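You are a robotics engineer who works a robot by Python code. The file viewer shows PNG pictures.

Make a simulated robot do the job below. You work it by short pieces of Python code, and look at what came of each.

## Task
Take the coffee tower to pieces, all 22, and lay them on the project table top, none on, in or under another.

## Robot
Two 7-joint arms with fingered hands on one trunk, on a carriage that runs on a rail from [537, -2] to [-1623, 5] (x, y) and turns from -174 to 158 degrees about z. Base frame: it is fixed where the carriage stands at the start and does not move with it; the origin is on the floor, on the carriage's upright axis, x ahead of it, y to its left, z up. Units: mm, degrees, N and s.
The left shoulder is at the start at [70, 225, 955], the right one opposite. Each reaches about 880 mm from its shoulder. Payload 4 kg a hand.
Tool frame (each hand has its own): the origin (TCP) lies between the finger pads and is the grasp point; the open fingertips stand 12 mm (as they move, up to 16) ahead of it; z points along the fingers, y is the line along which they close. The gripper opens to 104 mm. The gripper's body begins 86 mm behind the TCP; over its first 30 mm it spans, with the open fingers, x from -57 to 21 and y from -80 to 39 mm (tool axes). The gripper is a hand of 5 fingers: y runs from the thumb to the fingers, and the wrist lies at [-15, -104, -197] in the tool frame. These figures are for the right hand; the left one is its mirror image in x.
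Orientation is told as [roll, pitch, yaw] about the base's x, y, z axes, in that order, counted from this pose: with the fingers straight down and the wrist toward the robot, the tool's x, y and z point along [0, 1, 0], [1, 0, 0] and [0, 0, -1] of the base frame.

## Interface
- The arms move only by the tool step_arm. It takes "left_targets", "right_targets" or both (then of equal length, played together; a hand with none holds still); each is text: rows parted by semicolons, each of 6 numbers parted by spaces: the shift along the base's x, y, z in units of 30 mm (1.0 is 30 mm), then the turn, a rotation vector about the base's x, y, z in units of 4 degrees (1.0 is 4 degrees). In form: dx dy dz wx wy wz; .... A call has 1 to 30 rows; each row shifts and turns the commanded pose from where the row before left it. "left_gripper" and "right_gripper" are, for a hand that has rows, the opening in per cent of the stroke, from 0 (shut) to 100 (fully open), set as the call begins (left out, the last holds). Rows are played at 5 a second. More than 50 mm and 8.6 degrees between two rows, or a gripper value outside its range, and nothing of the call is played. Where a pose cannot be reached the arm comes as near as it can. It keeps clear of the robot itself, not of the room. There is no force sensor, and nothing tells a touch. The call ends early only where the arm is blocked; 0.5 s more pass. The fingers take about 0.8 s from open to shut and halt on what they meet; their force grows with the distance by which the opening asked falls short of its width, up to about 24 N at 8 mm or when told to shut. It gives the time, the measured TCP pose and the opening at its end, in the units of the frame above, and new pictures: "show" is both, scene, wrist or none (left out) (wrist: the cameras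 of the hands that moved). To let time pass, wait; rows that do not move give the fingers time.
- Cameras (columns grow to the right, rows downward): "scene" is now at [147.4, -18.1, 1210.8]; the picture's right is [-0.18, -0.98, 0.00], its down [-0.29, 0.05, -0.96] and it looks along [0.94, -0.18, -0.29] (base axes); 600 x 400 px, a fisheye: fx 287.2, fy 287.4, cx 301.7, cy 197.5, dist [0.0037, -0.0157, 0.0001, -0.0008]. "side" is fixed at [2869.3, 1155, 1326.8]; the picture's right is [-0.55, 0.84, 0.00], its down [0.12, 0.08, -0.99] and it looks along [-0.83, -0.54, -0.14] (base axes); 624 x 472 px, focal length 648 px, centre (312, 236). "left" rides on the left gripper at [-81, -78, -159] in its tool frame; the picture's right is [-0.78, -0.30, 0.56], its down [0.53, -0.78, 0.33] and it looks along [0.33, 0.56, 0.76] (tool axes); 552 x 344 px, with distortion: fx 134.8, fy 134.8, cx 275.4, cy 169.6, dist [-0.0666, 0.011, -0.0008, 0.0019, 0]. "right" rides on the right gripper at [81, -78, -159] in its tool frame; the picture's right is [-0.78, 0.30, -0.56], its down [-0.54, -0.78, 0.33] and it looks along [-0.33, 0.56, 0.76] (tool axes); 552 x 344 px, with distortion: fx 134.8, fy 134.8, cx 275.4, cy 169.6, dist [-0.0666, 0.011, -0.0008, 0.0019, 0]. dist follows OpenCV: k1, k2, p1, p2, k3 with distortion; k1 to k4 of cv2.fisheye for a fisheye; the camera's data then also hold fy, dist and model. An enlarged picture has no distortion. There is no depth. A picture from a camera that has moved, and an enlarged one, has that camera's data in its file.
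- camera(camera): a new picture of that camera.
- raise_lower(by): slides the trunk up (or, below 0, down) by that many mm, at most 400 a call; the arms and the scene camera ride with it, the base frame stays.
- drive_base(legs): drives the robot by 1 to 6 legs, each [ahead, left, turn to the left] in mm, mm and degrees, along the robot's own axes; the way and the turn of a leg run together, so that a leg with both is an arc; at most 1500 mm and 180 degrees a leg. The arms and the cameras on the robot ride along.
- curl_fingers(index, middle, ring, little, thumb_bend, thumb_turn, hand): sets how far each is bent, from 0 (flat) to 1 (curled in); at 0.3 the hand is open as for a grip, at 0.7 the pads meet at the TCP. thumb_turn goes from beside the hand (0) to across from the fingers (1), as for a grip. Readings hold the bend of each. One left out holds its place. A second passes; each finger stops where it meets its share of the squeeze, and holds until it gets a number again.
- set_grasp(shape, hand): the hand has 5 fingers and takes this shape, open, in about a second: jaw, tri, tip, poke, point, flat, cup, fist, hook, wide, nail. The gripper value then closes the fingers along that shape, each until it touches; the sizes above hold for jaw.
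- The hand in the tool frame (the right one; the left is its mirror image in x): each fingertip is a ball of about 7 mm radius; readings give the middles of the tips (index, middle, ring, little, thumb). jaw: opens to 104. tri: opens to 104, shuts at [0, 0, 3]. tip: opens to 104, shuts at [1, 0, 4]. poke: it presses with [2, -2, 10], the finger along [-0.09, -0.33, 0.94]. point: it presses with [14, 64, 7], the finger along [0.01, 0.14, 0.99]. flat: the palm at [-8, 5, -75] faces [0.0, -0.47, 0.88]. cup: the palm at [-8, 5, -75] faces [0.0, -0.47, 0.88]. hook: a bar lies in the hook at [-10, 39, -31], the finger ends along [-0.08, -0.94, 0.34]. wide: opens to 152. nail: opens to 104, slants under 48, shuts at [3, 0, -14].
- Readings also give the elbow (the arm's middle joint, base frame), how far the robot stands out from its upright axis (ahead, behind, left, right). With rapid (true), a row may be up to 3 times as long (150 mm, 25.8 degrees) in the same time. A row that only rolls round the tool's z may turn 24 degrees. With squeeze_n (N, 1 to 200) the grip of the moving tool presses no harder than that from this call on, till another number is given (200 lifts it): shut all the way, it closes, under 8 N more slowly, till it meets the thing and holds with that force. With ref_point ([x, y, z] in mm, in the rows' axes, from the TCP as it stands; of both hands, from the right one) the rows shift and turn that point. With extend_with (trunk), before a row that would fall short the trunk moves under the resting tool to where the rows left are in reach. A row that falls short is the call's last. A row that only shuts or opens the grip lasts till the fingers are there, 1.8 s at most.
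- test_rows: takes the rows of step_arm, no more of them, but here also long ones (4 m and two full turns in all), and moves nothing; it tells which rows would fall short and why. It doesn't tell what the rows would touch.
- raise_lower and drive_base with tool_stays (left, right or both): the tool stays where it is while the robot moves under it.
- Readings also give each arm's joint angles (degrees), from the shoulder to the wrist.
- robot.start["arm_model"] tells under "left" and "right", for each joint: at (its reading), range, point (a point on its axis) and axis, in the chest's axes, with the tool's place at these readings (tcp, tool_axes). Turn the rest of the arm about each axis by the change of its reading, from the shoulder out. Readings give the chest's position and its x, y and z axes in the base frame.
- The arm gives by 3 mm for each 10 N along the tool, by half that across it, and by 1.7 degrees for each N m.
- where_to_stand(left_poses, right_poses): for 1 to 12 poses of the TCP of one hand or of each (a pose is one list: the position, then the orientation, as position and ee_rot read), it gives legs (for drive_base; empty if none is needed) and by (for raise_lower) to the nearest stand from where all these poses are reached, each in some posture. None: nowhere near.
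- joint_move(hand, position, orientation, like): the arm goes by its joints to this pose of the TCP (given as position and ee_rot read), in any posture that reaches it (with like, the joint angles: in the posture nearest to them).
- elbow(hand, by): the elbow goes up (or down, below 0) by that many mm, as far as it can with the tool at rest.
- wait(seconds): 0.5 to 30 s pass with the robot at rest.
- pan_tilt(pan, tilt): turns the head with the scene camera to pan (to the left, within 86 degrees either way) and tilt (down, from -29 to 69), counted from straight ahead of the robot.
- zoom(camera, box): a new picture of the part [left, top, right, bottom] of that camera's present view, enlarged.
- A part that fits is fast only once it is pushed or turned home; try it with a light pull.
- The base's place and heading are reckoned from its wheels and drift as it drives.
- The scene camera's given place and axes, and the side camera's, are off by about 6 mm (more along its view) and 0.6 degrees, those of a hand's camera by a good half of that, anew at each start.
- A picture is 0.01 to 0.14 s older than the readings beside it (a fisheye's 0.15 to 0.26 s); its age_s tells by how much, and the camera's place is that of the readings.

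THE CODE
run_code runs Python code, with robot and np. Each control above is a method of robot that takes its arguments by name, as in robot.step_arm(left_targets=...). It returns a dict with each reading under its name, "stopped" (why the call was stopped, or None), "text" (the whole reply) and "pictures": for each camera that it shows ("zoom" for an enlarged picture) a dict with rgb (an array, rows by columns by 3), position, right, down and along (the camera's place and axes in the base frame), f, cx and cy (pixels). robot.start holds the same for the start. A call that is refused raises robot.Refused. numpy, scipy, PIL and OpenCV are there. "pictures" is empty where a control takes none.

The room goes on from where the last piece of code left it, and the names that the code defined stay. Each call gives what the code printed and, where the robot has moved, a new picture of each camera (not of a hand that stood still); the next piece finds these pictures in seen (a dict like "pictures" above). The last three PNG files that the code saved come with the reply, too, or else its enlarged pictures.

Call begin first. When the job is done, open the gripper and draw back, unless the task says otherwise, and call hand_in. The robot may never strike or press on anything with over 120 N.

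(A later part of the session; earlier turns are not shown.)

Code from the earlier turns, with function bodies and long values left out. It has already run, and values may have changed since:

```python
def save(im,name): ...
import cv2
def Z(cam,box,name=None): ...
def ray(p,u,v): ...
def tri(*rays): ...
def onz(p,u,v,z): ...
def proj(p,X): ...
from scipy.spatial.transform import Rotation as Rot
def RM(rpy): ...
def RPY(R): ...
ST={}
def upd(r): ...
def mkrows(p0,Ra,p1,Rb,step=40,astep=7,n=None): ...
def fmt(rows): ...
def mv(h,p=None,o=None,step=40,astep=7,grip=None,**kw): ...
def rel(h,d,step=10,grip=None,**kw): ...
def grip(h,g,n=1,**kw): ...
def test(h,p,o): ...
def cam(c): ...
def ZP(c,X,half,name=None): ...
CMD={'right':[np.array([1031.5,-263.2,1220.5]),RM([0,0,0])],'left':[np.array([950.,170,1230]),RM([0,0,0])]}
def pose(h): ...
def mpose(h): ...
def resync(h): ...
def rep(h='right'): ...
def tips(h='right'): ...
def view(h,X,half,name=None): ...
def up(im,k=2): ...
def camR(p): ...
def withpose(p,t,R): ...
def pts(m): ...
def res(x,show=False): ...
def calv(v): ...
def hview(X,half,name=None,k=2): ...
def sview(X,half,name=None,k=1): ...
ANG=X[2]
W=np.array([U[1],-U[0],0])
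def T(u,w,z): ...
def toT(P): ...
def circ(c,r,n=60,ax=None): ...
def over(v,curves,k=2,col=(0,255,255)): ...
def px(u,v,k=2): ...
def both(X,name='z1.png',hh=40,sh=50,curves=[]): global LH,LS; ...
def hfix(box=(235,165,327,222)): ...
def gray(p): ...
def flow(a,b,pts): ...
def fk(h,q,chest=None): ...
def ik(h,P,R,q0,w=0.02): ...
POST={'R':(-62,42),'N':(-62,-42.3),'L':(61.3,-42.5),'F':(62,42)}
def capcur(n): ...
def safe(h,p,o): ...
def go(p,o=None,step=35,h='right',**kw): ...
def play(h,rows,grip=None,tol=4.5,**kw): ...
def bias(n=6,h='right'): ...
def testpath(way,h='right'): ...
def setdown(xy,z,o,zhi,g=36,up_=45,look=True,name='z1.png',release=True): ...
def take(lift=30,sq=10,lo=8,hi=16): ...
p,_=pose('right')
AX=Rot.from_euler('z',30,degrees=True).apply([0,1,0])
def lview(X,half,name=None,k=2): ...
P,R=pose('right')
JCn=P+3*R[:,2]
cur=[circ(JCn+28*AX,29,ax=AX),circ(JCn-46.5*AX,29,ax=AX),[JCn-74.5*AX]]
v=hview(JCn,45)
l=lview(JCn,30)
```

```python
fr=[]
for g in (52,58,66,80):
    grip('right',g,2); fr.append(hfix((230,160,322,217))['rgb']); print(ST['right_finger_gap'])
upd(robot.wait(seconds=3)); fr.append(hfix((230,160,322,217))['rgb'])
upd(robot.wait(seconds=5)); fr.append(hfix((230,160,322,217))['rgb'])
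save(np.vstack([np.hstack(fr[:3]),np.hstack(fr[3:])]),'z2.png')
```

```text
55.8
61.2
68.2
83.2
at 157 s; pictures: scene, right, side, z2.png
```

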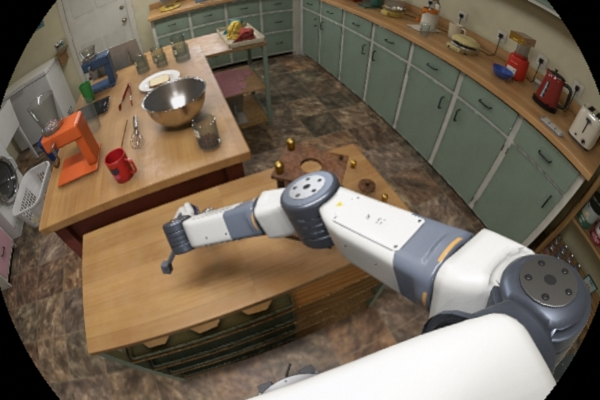

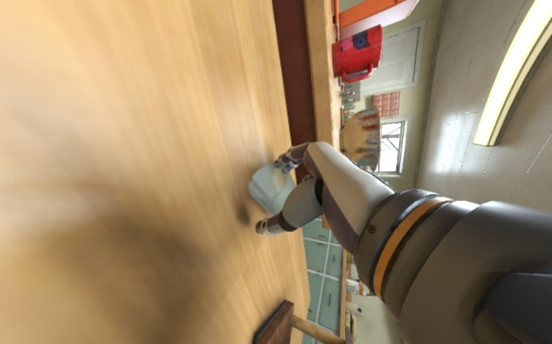

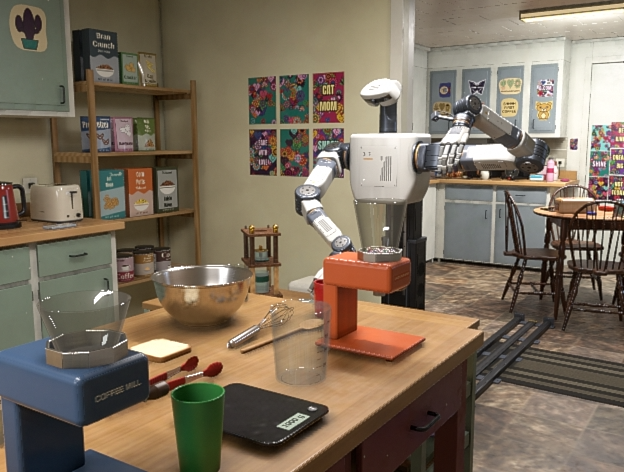

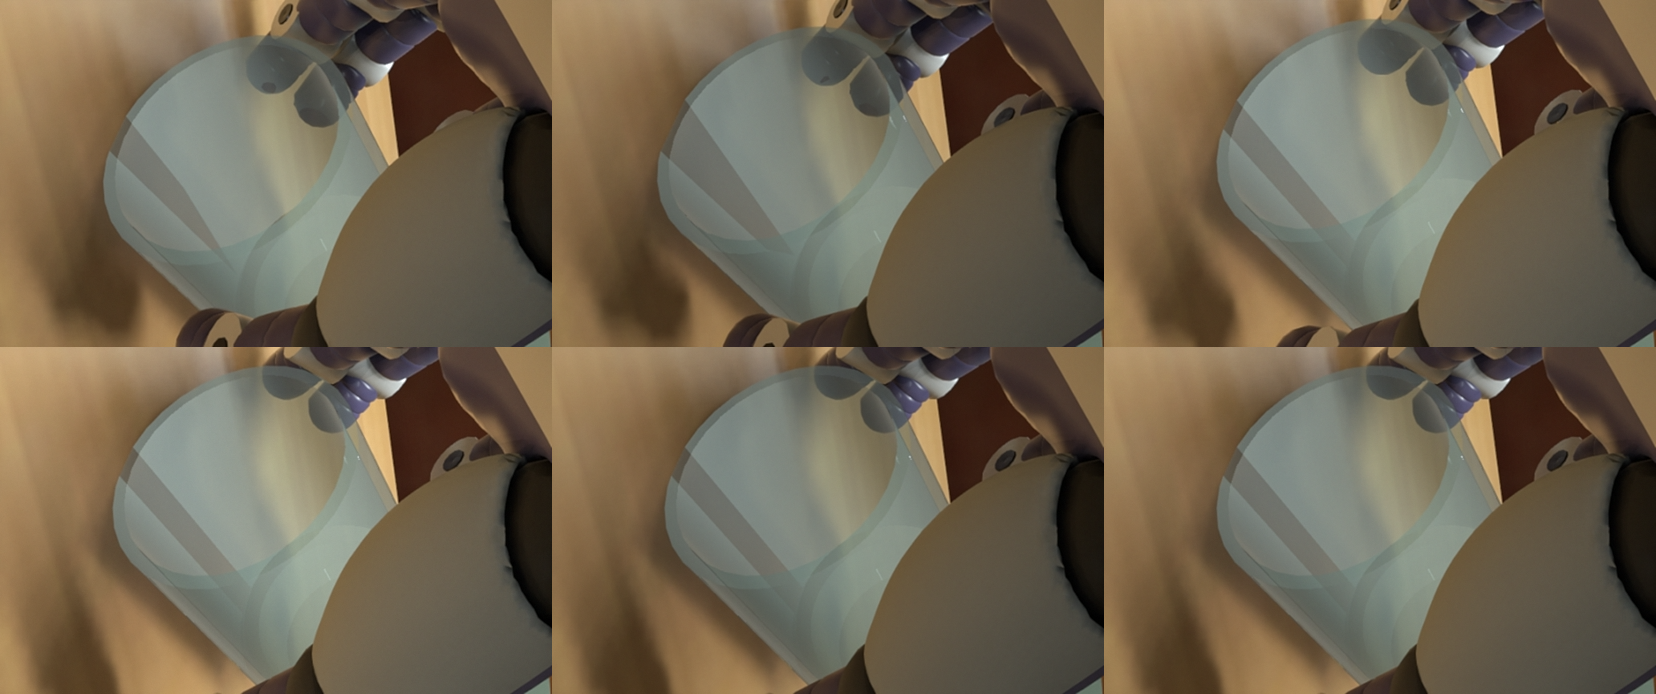

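```python
grip('right',92,1)
rel('right',[0,0,70],step=8); go([1140,40,1100],step=30); go(T(*POST['L'],1110),[0,0,-5],grip=38); rep(); print(bias(6))
sview([1170,30,790],40,'z2.png')
go(T(*POST['L'],1060),step=20)
mv('right',T(*POST['L'],1025)+[0.6,-0.5,0],step=8); rep()
both(T(*POST['L'],1025),curves=capcur('L'),hh=30)
```

```text
right t 163.8 pos [1063.8 -178.2 1107.7] err [-0.89 -0.81 -2.3 ] rot [ 0.1 -0.2 -4.7] rerr [ 0.08 -0.21  0.3 ] gap 39.5 q [  83.   47.  -73.  115. -124.   89. -113.]
(array([ 0.05, -0.68, -1.03]), array([ 0.1 , -0.18,  0.3 ]))
right t 166.3 pos [1064.1 -178.2 1023.1] err [-1.19 -0.31 -1.9 ] rot [ 0.2 -0.3 -4.7] rerr [ 0.17 -0.32  0.3 ] gap 39.5 q [  74.   48.  -78.  115. -134.   82. -109.]
at 166 s; pictures: scene, right, side, z2.png, z1.png
```

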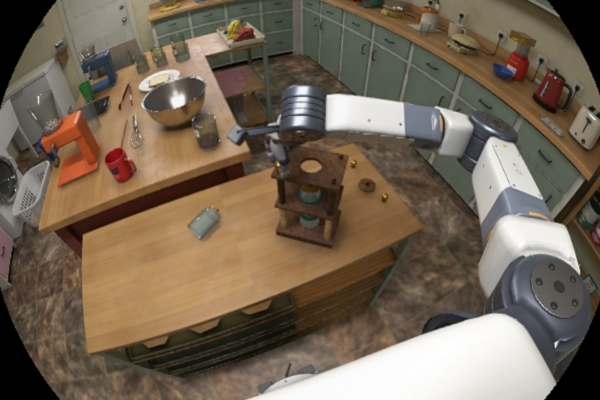

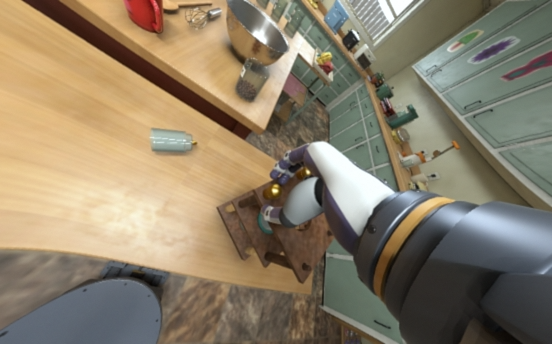

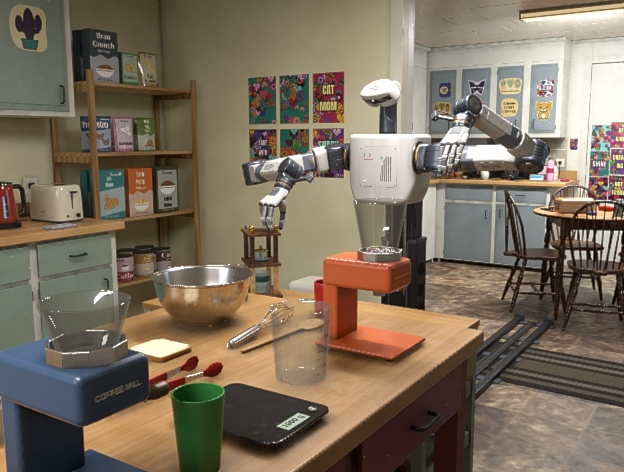

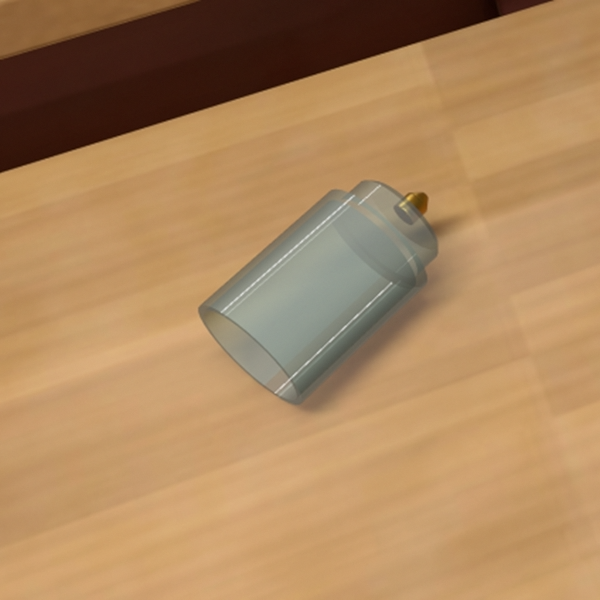

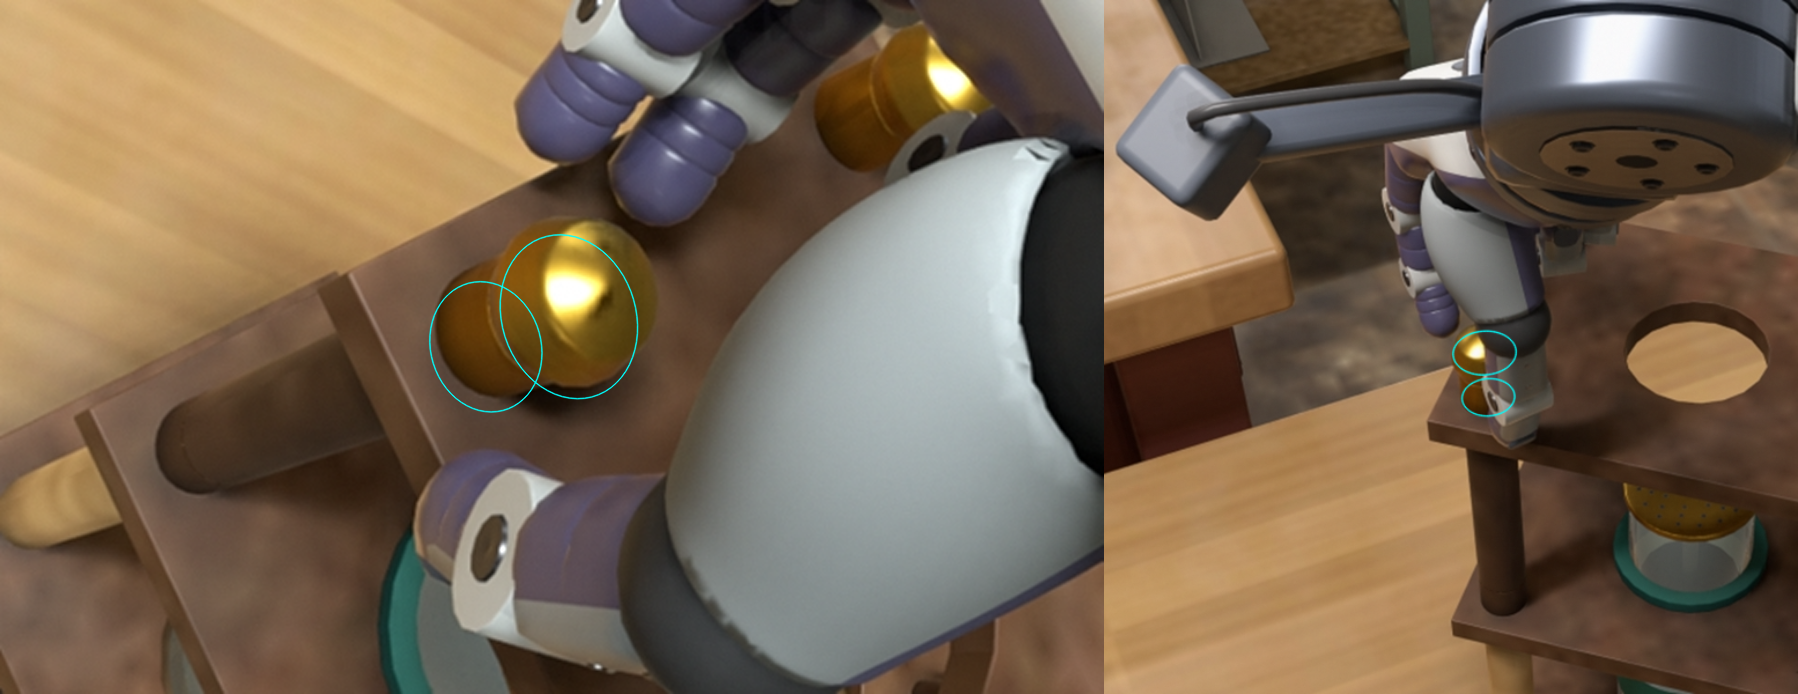

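```python
rel('right',[1.2,0,0.5])
take()
setdown([980,-510],777.5,[0,0,-25],1085,name='z2.png')
go([990,-500,1085]); go(T(*POST['F'],1085),[0,0,-5],grip=38)
go(T(*POST['F'],1055),step=15)
mv('right',T(*POST['F'],1025.3)+[1.2,-0.5,0],step=8); rep(); print(bias(8))
both(T(*POST['F'],1025),curves=capcur('F'),hh=30)
```

```text
right t 171.1 pos [1066.3 -178.9 1055.4] err [-0.19 -1.01 -0.1 ] rot [ 0.2 -0.3 -4.7] rerr [ 0.17 -0.32  0.3 ] gap 8.5 q [  77.   48.  -76.  115. -131.   84. -110.]
   tri 8.5 [[8.4, 10.9, 4.1], [-9.4, 8.4, 4.0], [-24.4, -5.4, -64.7], [-36.1, -6.0, -70.3], [0.0, -13.6, 2.8]] [0.66, 0.7, 1.0, 1.0, 0.65, 1.0]
z held back by 1.7
right t 179.6 pos [ 980.6 -508.7  777.6] err [0.6 1.3 0.1] rot [  0.3  -0.1 -24.6] rerr [ 0.23 -0.22  0.4 ] gap 7.7 q [  47.   76.  -89.   92. -157.   33.  -93.]
right t 189.3 pos [1130.3 -232.9 1024.4] err [ 0.32  0.06 -0.9 ] rot [ 0.2 -0.2 -4.7] rerr [ 0.18 -0.22  0.3 ] gap 39.0 q [  73.   49.  -73.  101. -131.   74. -123.]
(array([ 0.34,  0.32, -0.44]), array([ 0.22, -0.25,  0.36]))
at 189 s; pictures: scene, right, side, z2.png, z1.png
```

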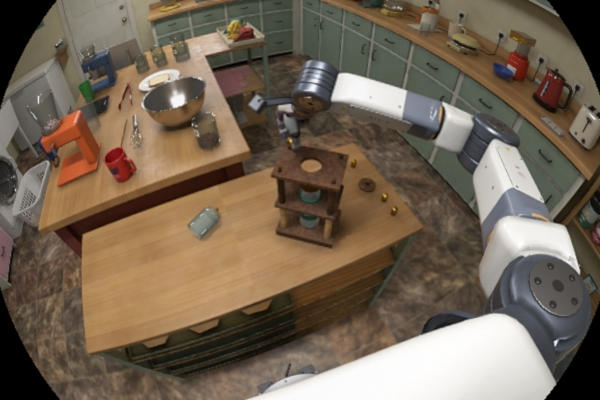

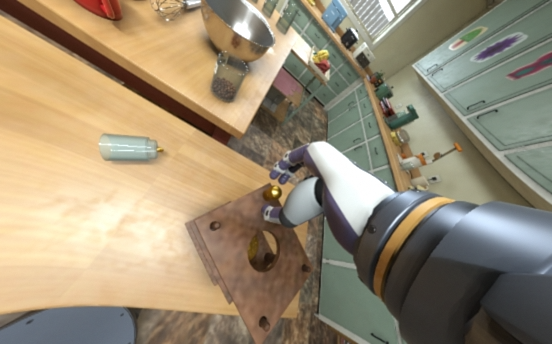

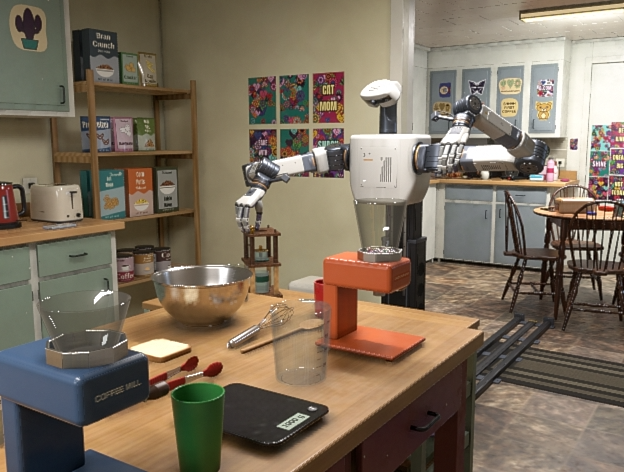

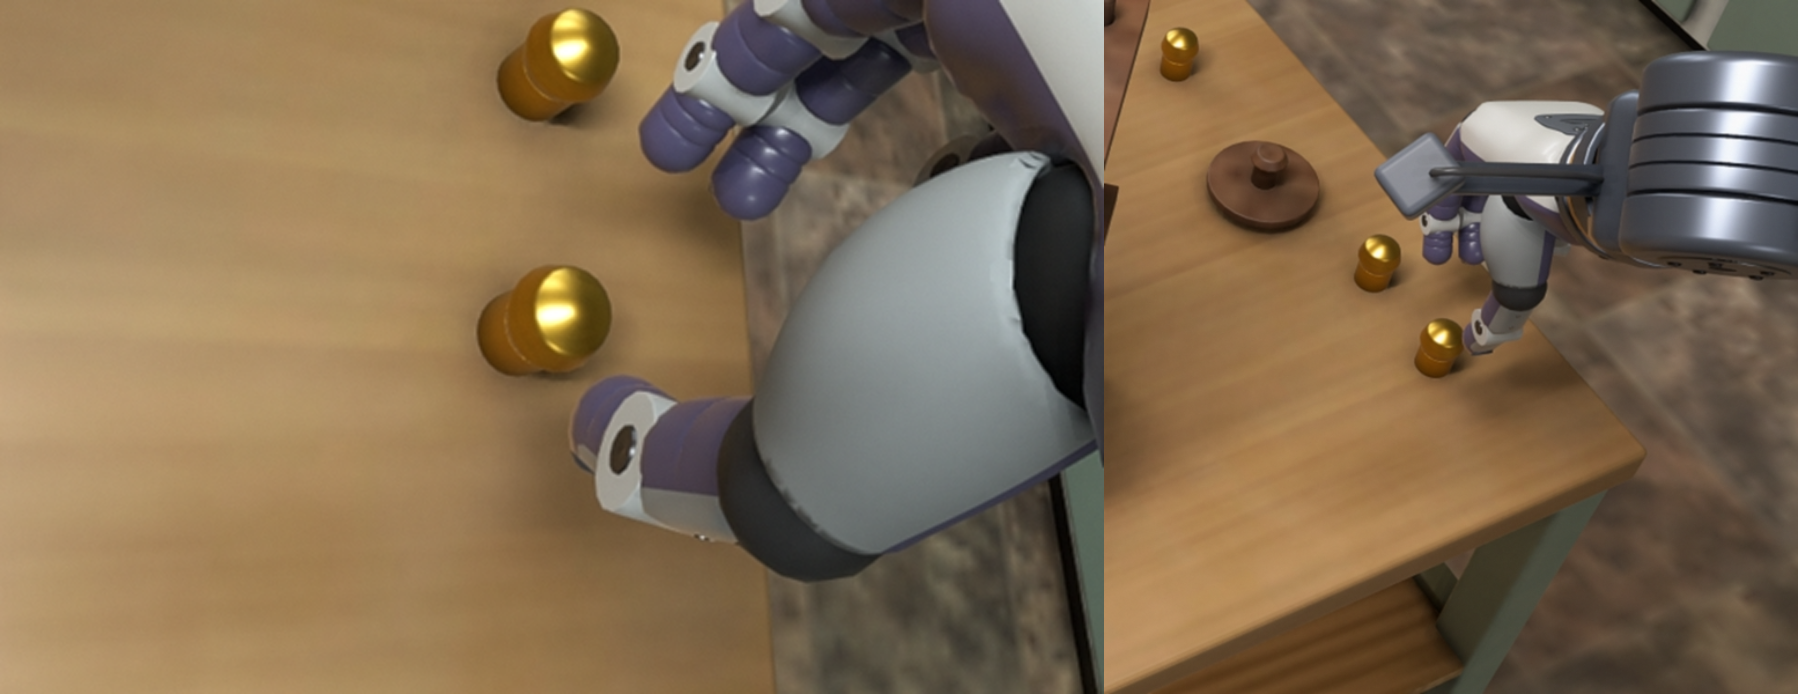

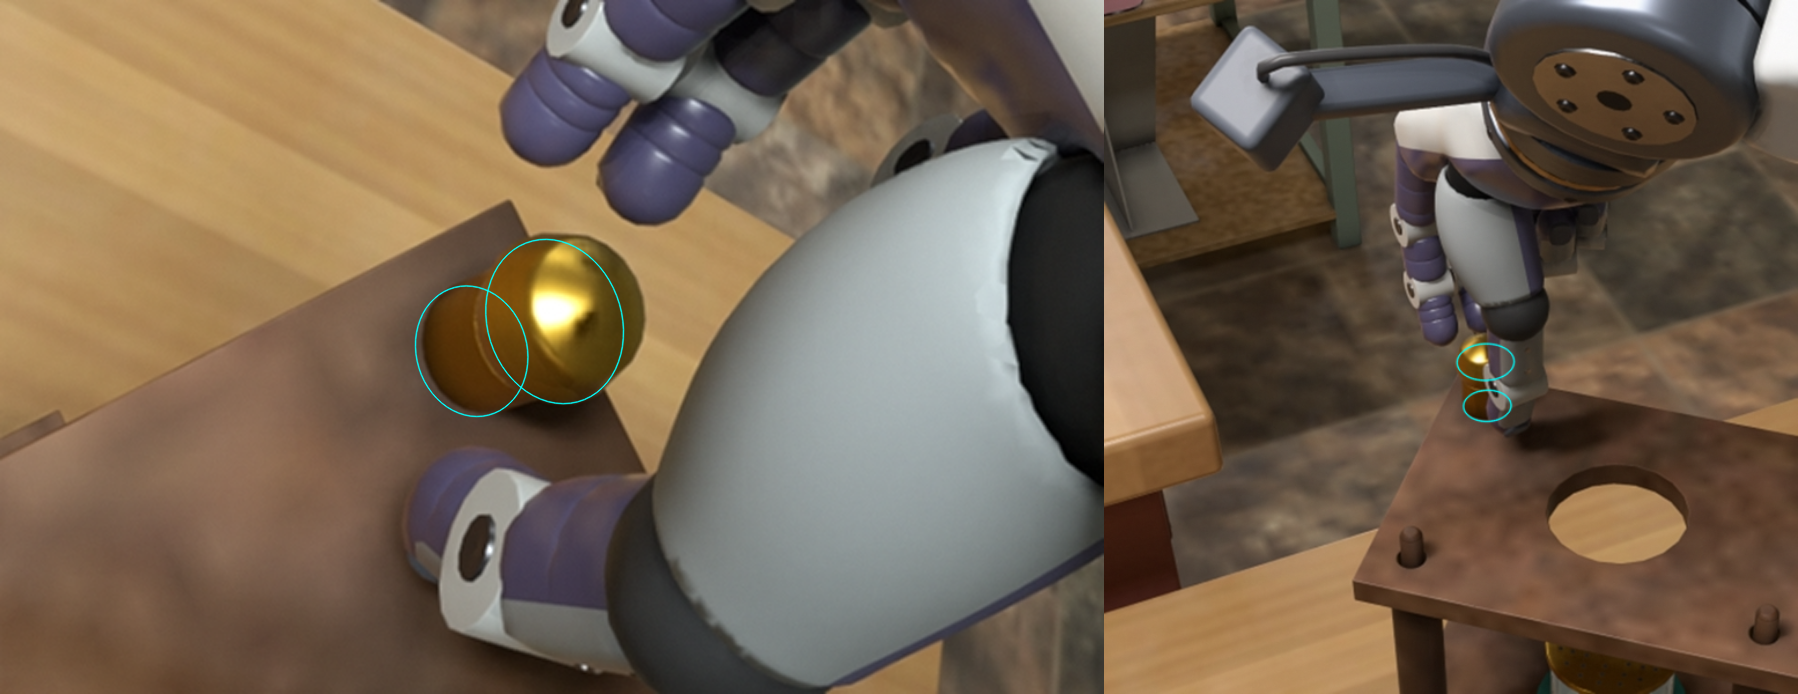

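```python
take()
setdown([1180,-450],777.5,[0,0,-15],1085,name='z2.png')
go([1150,-470,1085]); go([1000,-520,1130],[0,0,-15])
upd(robot.set_grasp(shape='wide',hand='left')); tips('left')
for g in (90,75,60):
    grip('left',g,2); tips('left')
grip('left',100,2); tips('left')
print(testpath([(T(0,0,1150),[0,0,ANG-90]),(T(0,0,990),None),(T(0,0,1080),None),([1180,330,1080],[0,0,0]),([1180,330,760],None)],'left'))
print(testpath([(T(0,0,1150),[0,0,ANG-90]),(T(0,0,890),None),(T(0,0,1080),None),([1000,330,1080],[0,0,0]),([1000,330,760],None)],'left'))
```

```text
right t 193.7 pos [1131.6 -231.9 1055.5] err [1.62 1.06 0.2 ] rot [ 0.3 -0.3 -4.7] rerr [ 0.27 -0.32  0.3 ] gap 10.6 q [  76.   49.  -72.  101. -128.   77. -124.]
   tri 10.6 [[10.1, 9.2, 4.1], [-9.2, 9.5, 2.6], [-26.0, -4.2, -66.1], [-37.0, -4.9, -71.6], [0.3, -13.9, 3.4]] [0.68, 0.68, 1.0, 1.0, 0.65, 1.0]
z held back by 2.0
right t 200.7 pos [1180.5 -450.4  778.1] err [ 0.5 -0.4  0.6] rot [  0.2  -0.3 -14.8] rerr [ 0.12 -0.34  0.2 ] gap 9.8 q [  54.   44.  -74.   51. -127.   33. -143.]
   wide 150.7 [[-6.2, 82.1, -13.1], [10.5, 81.7, -13.1], [27.5, 79.5, -13.8], [44.8, 73.4, -32.3], [-1.4, -84.1, -13.3]] [0.15, 0.16, 0.16, 0.06, 0.0, 1.0]
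   wide 135.7 [[-6.5, 71.4, -6.0], [10.4, 73.9, -5.8], [27.8, 75.4, -9.6], [42.8, 70.4, -29.7], [-0.1, -71.9, -6.5]] [0.23, 0.22, 0.19, 0.1, 0.0, 1.0]
   wide 114.0 [[-6.2, 62.4, 0.3], [10.4, 64.0, 1.1], [27.9, 65.5, -2.8], [43.5, 59.9, -21.2], [-1.0, -64.2, -1.3]] [0.28, 0.28, 0.27, 0.26, 0.19, 0.97]
   wide 94.3 [[-6.6, 52.2, 3.8], [10.7, 52.6, 4.7], [27.4, 53.3, -0.1], [41.2, 51.7, -16.3], [-0.4, -55.0, 3.3]] [0.35, 0.35, 0.35, 0.36, 0.32, 0.97]
   wide 151.3 [[-5.7, 82.8, -14.5], [11.3, 82.4, -13.0], [27.3, 84.3, -17.1], [45.3, 76.2, -35.5], [0.2, -83.2, -14.9]] [0.14, 0.16, 0.13, 0.02, 0.0, 1.0]
every row is in reach
every row is in reach
at 213 s; pictures: scene, right, left, side, z2.png
```

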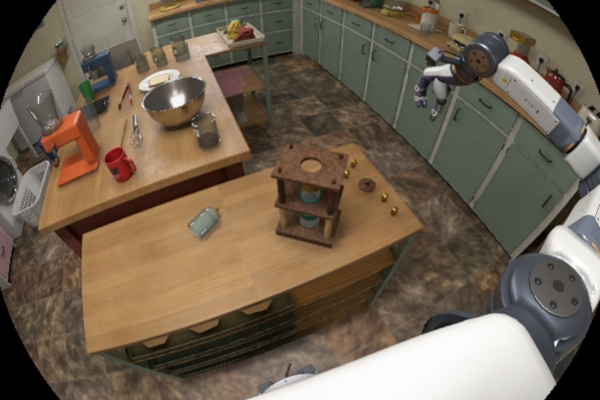

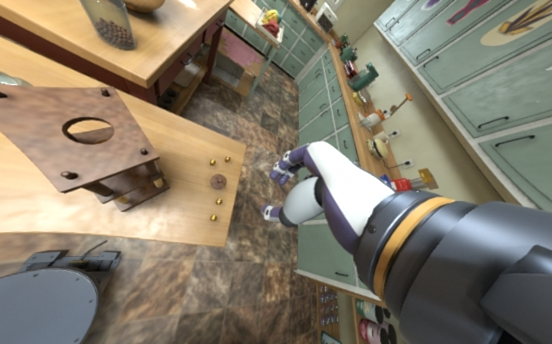

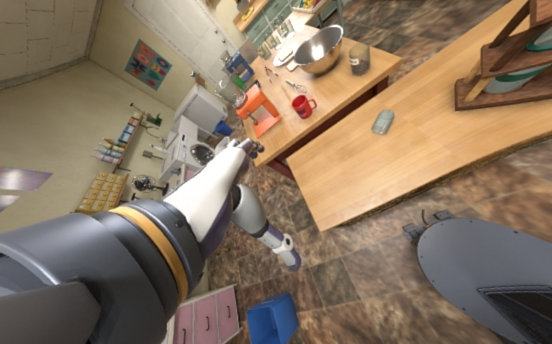

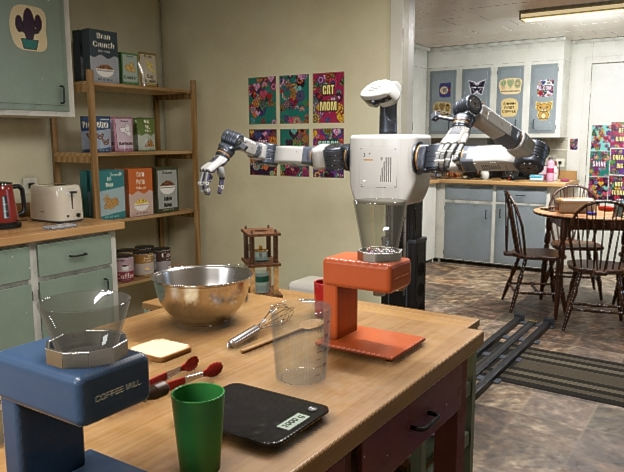

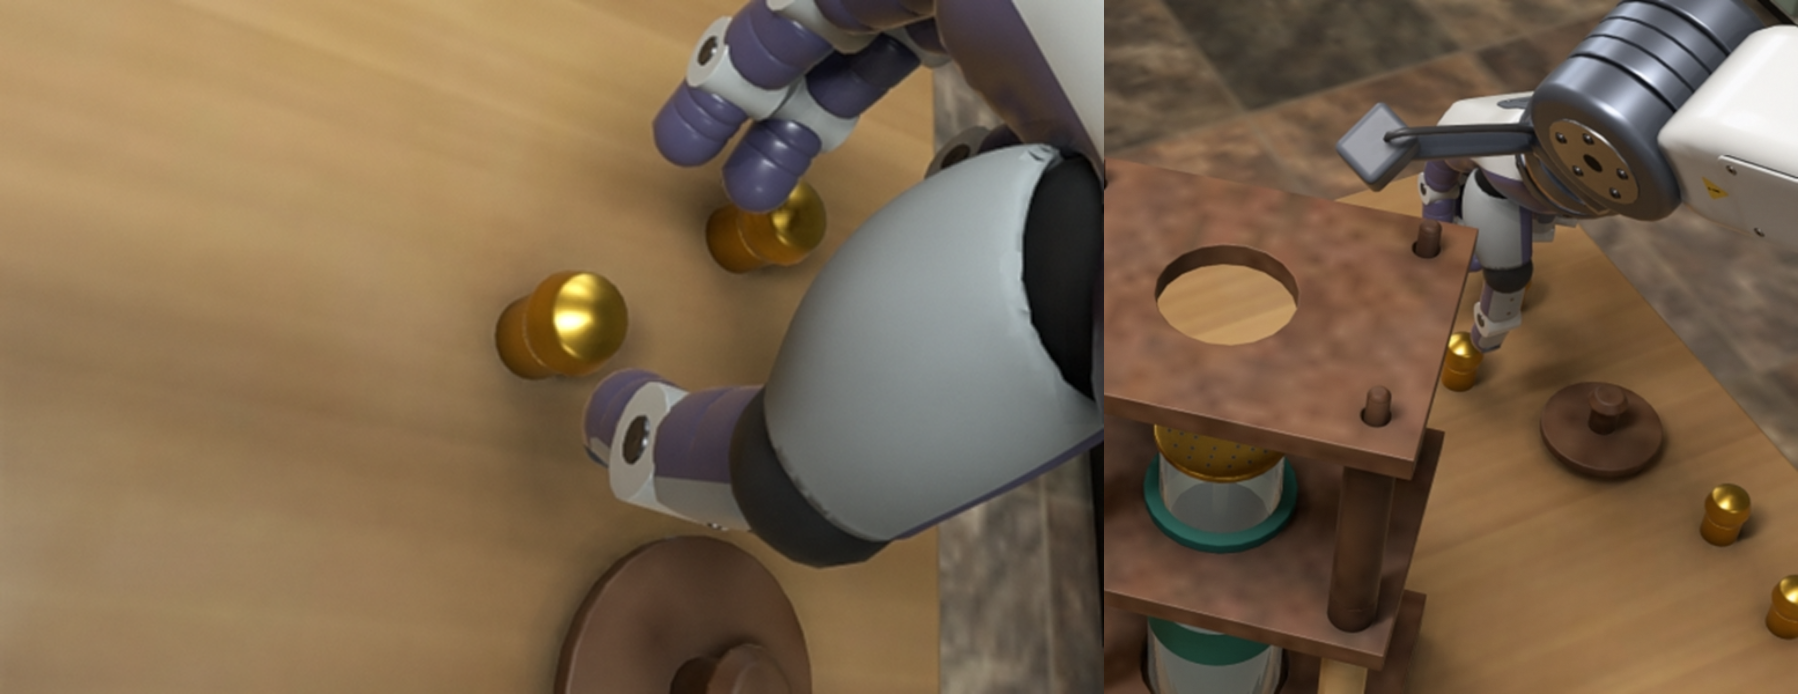

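```python
YW=ANG-90
go([1000,0,1180],[0,0,-20],h='left'); go(T(-4,0,1100),[0,0,YW],h='left'); rep('left')
go(T(-4,0,1040),h='left',step=20); rep('left'); print(bias(6,'left'))
mv('left',T(-4,0,1004),step=8,grip=92); rep('left'); tips('left'); print(bias(4,'left'))
def rect(z,a=77.2,b=57.3): return np.array([T(a,b,z),T(a,-b,z),T(-a,-b,z),T(-a,b,z),T(a,b,z)])
def tipsw(h):
    P,R=pose(h); return [[P+R@np.array(t)] for t in ST[h+'_fingertips']]
both(T(0,0,1010),hh=60,sh=60,curves=[rect(1008.3)]+tipsw('left'))
Z('side',[225,190,300,250],'z2.png')
```

```text
left t 218.4 pos [1050.8 -254.1 1098.4] err [-2.93  0.43 -1.6 ] rot [  0.3   0.2 -41.3] rerr [ 0.36 -0.05 -0.16] gap 151.3 q [ 94. -11. -87.  68.  68. -65.  43.]
left t 219.5 pos [1051.1 -256.  1039.9] err [-2.63 -1.47 -0.1 ] rot [  0.1  -0.1 -41.2] rerr [ 0.01 -0.14 -0.06] gap 151.3 q [ 89. -11. -92.  68.  64. -60.  45.]
(array([-1.51, -0.21, -0.07]), array([ 0.07, -0.03, -0.1 ]))
left t 221.0 pos [1052.3 -252.9 1003.1] err [-1.43  1.63 -0.9 ] rot [  0.2   0.  -41.2] rerr [ 0.15 -0.13 -0.06] gap 140.9 q [ 86. -12. -94.  67.  61. -58.  46.]
   wide 140.9 [[-5.4, 76.9, -8.5], [10.7, 77.4, -8.2], [27.4, 78.0, -11.8], [43.4, 71.0, -29.9], [0.8, -78.3, -9.1]] [0.19, 0.2, 0.17, 0.09, 0.0, 1.0]
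(array([-1.5 ,  0.32, -1.  ]), array([ 0.21, -0.  , -0.09]))
at 221 s; pictures: scene, left, side, z1.png, z2.png
```

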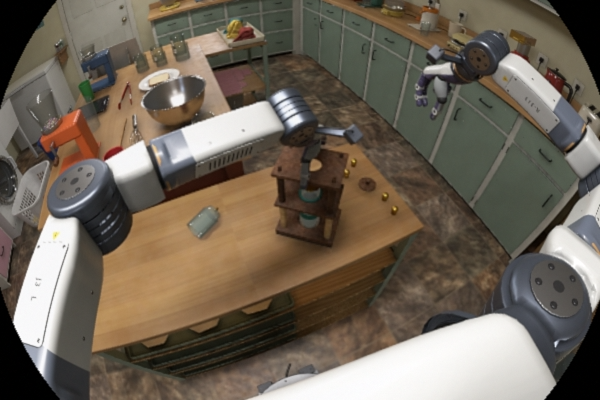

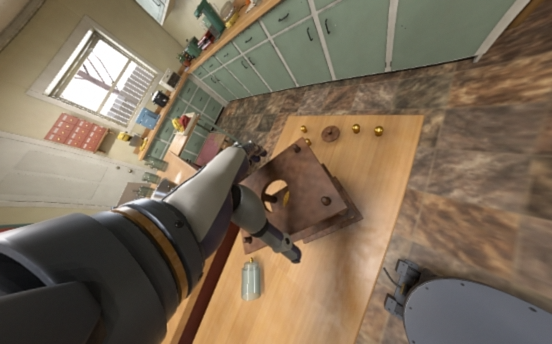

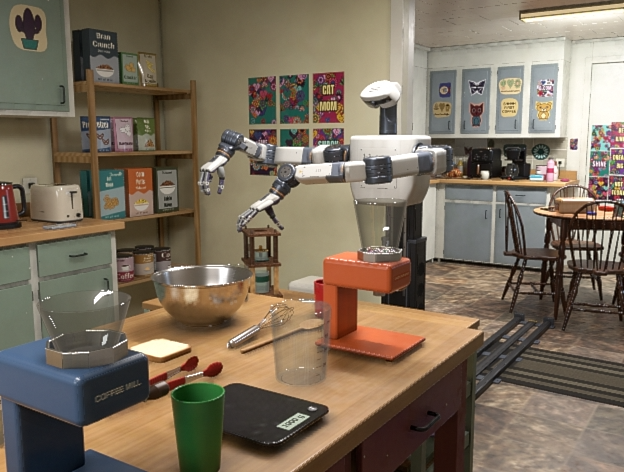

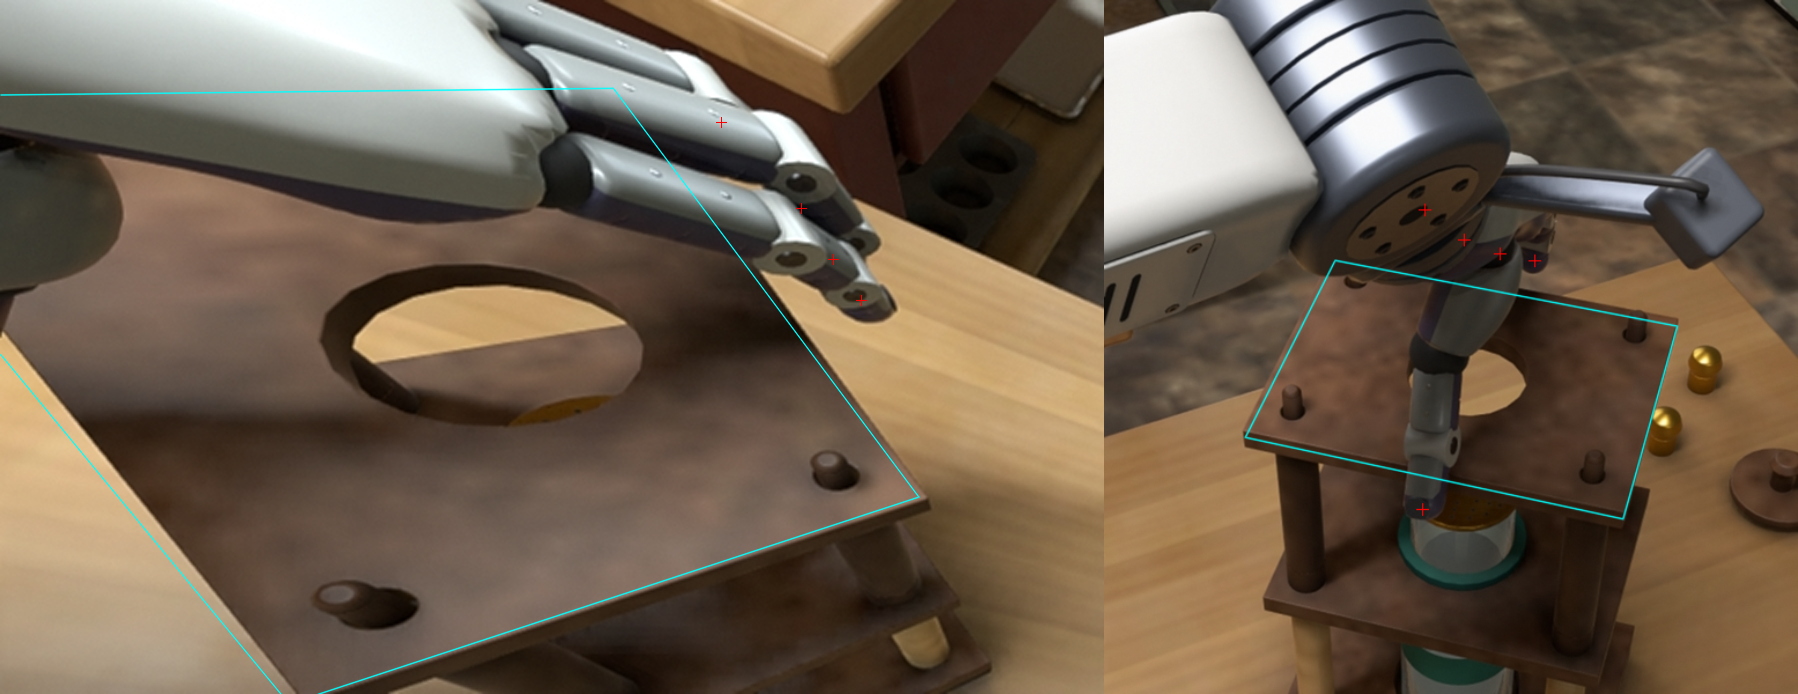

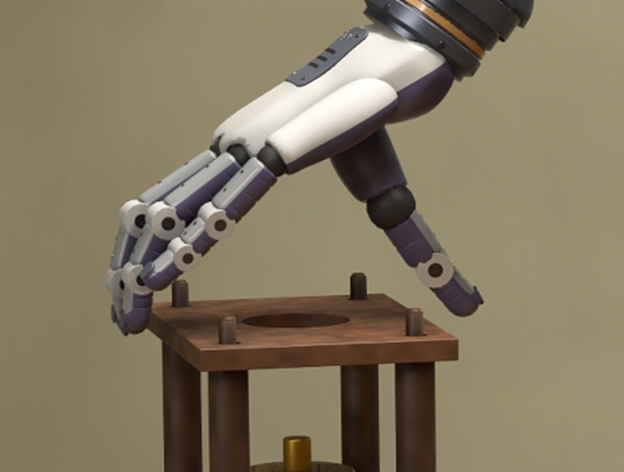

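```python
CMD['left'][0]+=np.array([-1.5,0.3,-0.7])
mv('left',T(-4,1.5,1003),step=3)
grip('left',81,2,squeeze_n=20); tips('left')
Z('side',[225,205,300,255],'z1.png')
grip('left',69,3); rep('left'); tips('left')
Z('side',[225,205,300,255],'z2.png')
lview(T(0,0,1003),60,'z3.png')
```

```text
wide 122.4 [[-6.3, 68.1, -3.0], [11.3, 68.5, -1.1], [26.9, 69.1, -6.2], [44.1, 65.5, -26.1], [-0.1, -69.0, -5.0]] [0.25, 0.25, 0.24, 0.17, 0.0, 0.99]
left t 224.5 pos [1054.2 -254.6 1004.3] err [-0.66  0.92  1.3 ] rot [  0.2   0.2 -41.3] rerr [ 0.28  0.02 -0.16] gap 112.3 q [ 86. -12. -94.  66.  62. -58.  45.]
   wide 112.3 [[-5.3, 62.5, 0.0], [10.2, 63.7, 1.9], [26.8, 62.4, -0.6], [43.4, 54.9, -18.2], [-1.1, -63.0, 0.2]] [0.28, 0.28, 0.28, 0.34, 0.38, 0.97]
at 225 s; pictures: scene, left, side, z1.png, z2.png, z3.png
```

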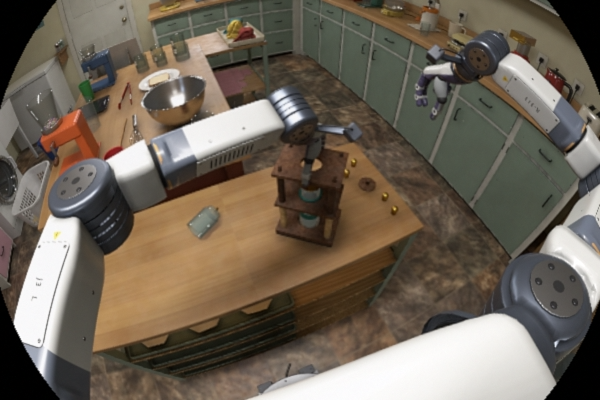

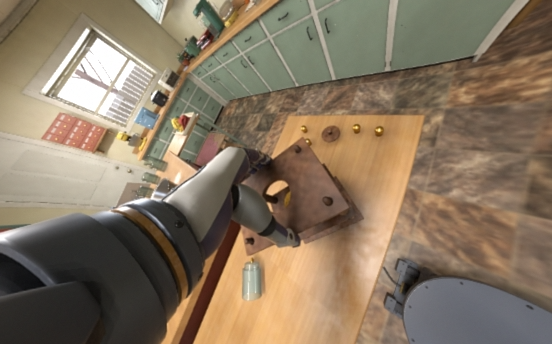

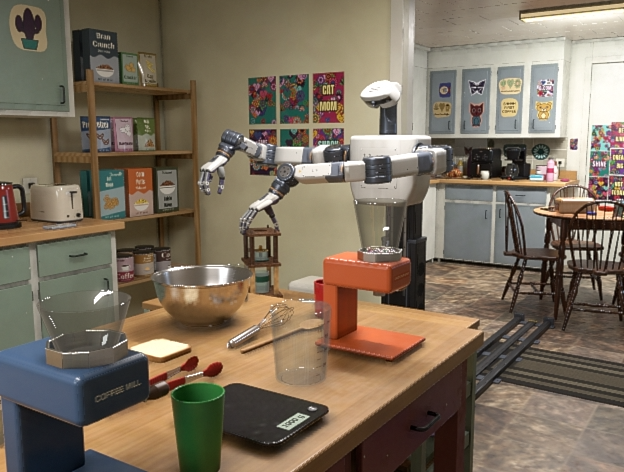

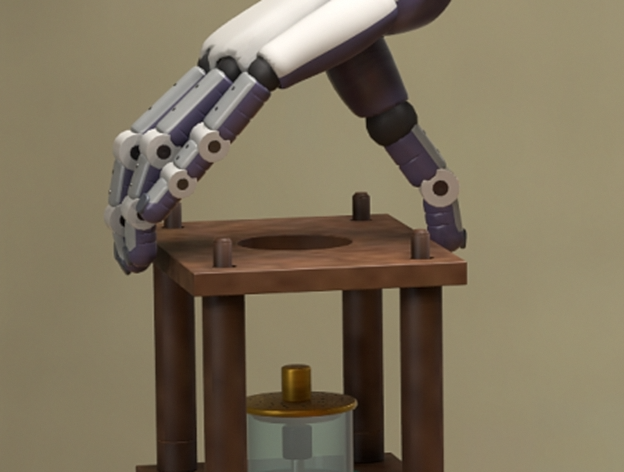

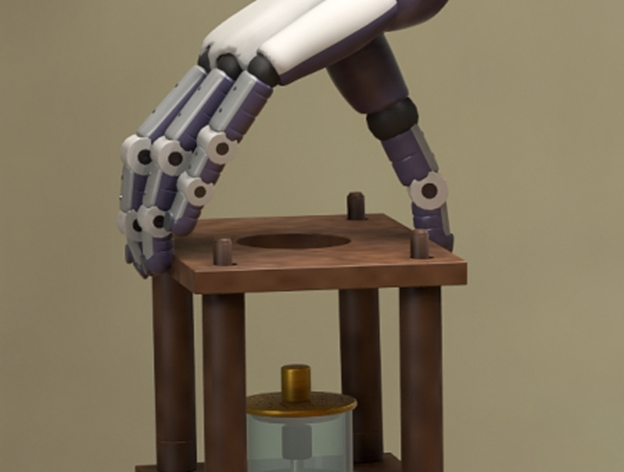

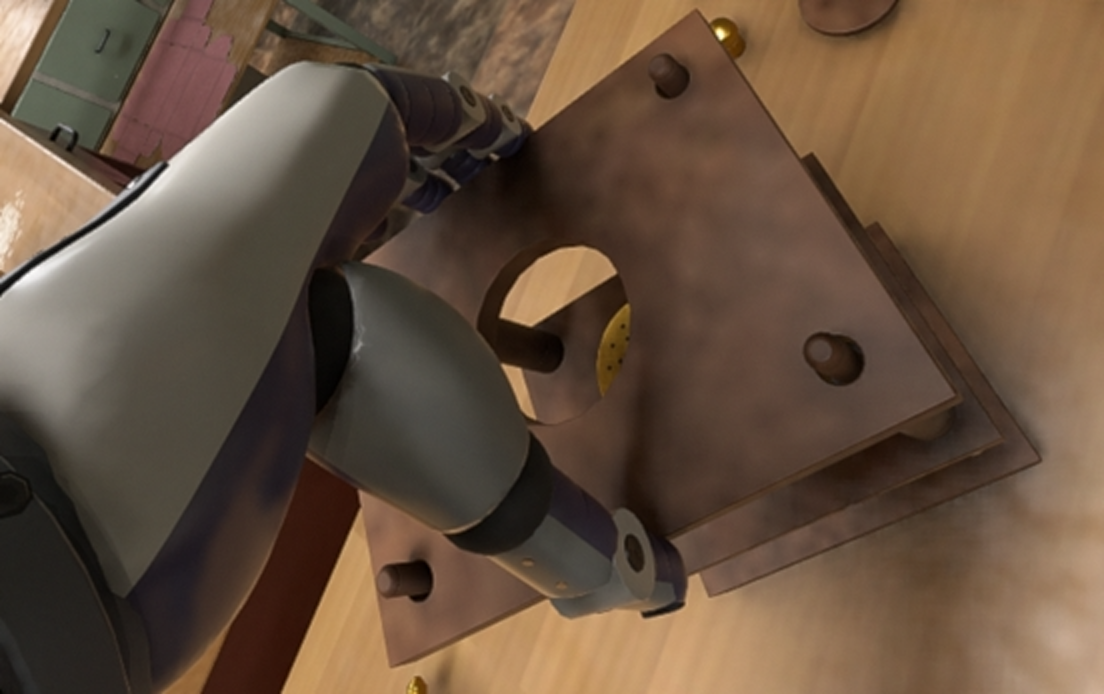

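```python
rel('left',[0,0,10],step=1.5); rep('left'); tips('left')
Z('side',[220,205,305,270],'z1.png')
sview(T(0,0,960),45,'z2.png')
```

```text
left t 226.5 pos [1056.7 -256.  1011.5] err [ 1.84 -0.48 -1.5 ] rot [  0.3   0.  -41.2] rerr [ 0.23 -0.2  -0.06] gap 109.7 q [ 86. -12. -93.  66.  62. -58.  45.]
   wide 109.7 [[-6.0, 62.9, 0.1], [11.3, 61.4, 3.0], [27.5, 60.9, 0.1], [43.4, 54.9, -18.2], [0.2, -64.3, -1.8]] [0.28, 0.29, 0.29, 0.34, 0.38, 0.97]
at 227 s; pictures: scene, left, side, z1.png, z2.png
```

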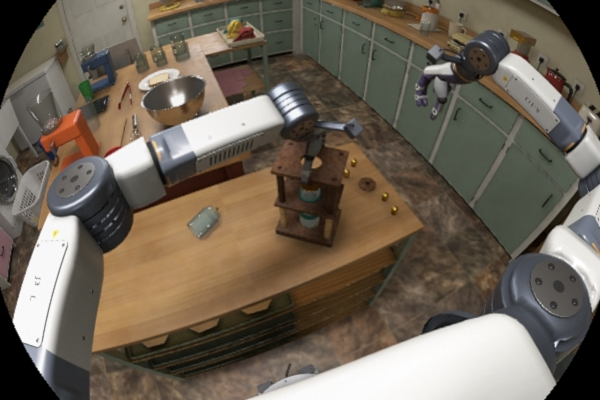

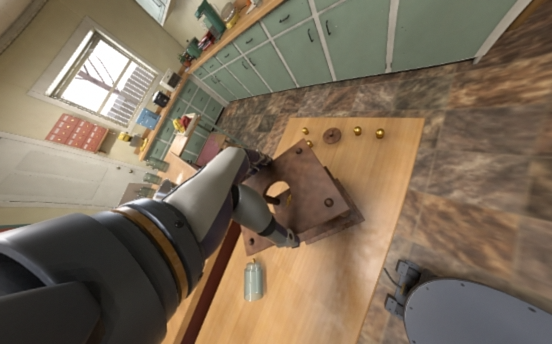

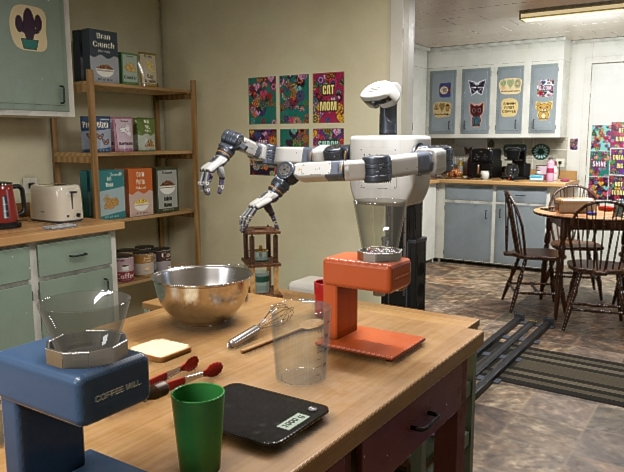

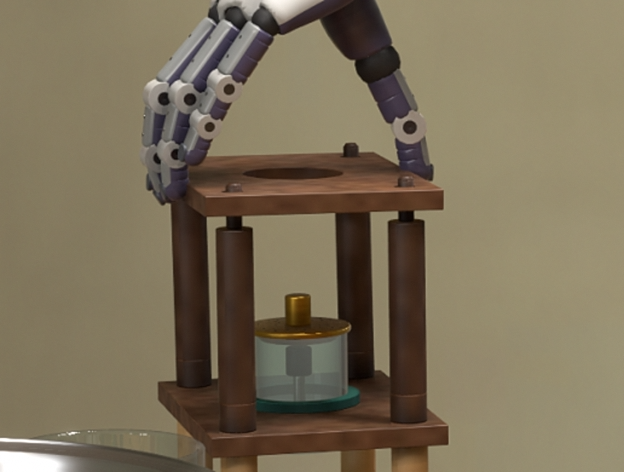

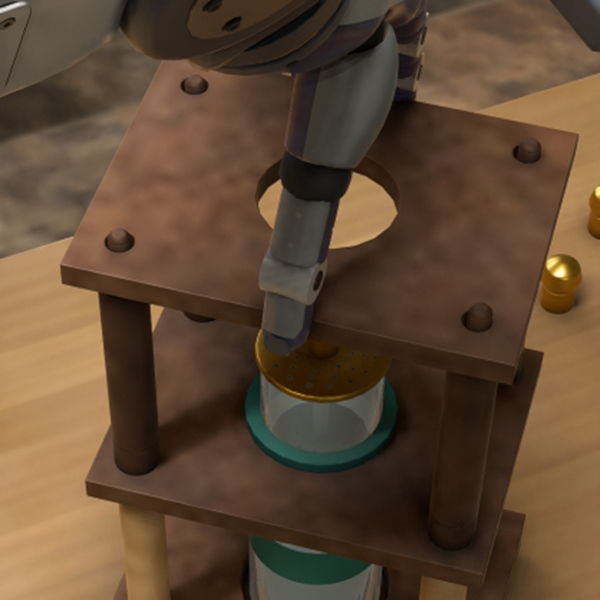

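```python
rel('left',-1.2*W+[0,0,5],step=1.5); rel('left',[0,0,25],step=2.5); rep('left'); tips('left')
Z('side',[220,195,305,270],'z1.png')
```

```text
left t 230.1 pos [1054.1 -252.8 1044.9] err [0.14 1.93 1.9 ] rot [  0.3   0.  -41.3] rerr [ 0.23 -0.2  -0.16] gap 110.7 q [ 89. -11. -91.  68.  64. -60.  45.]
   wide 110.7 [[-5.6, 61.7, 1.0], [11.3, 61.4, 3.0], [27.3, 61.3, -0.3], [43.4, 54.9, -18.2], [0.2, -64.3, -1.8]] [0.29, 0.29, 0.29, 0.34, 0.38, 0.97]
at 230 s; pictures: scene, left, side, z1.png
```

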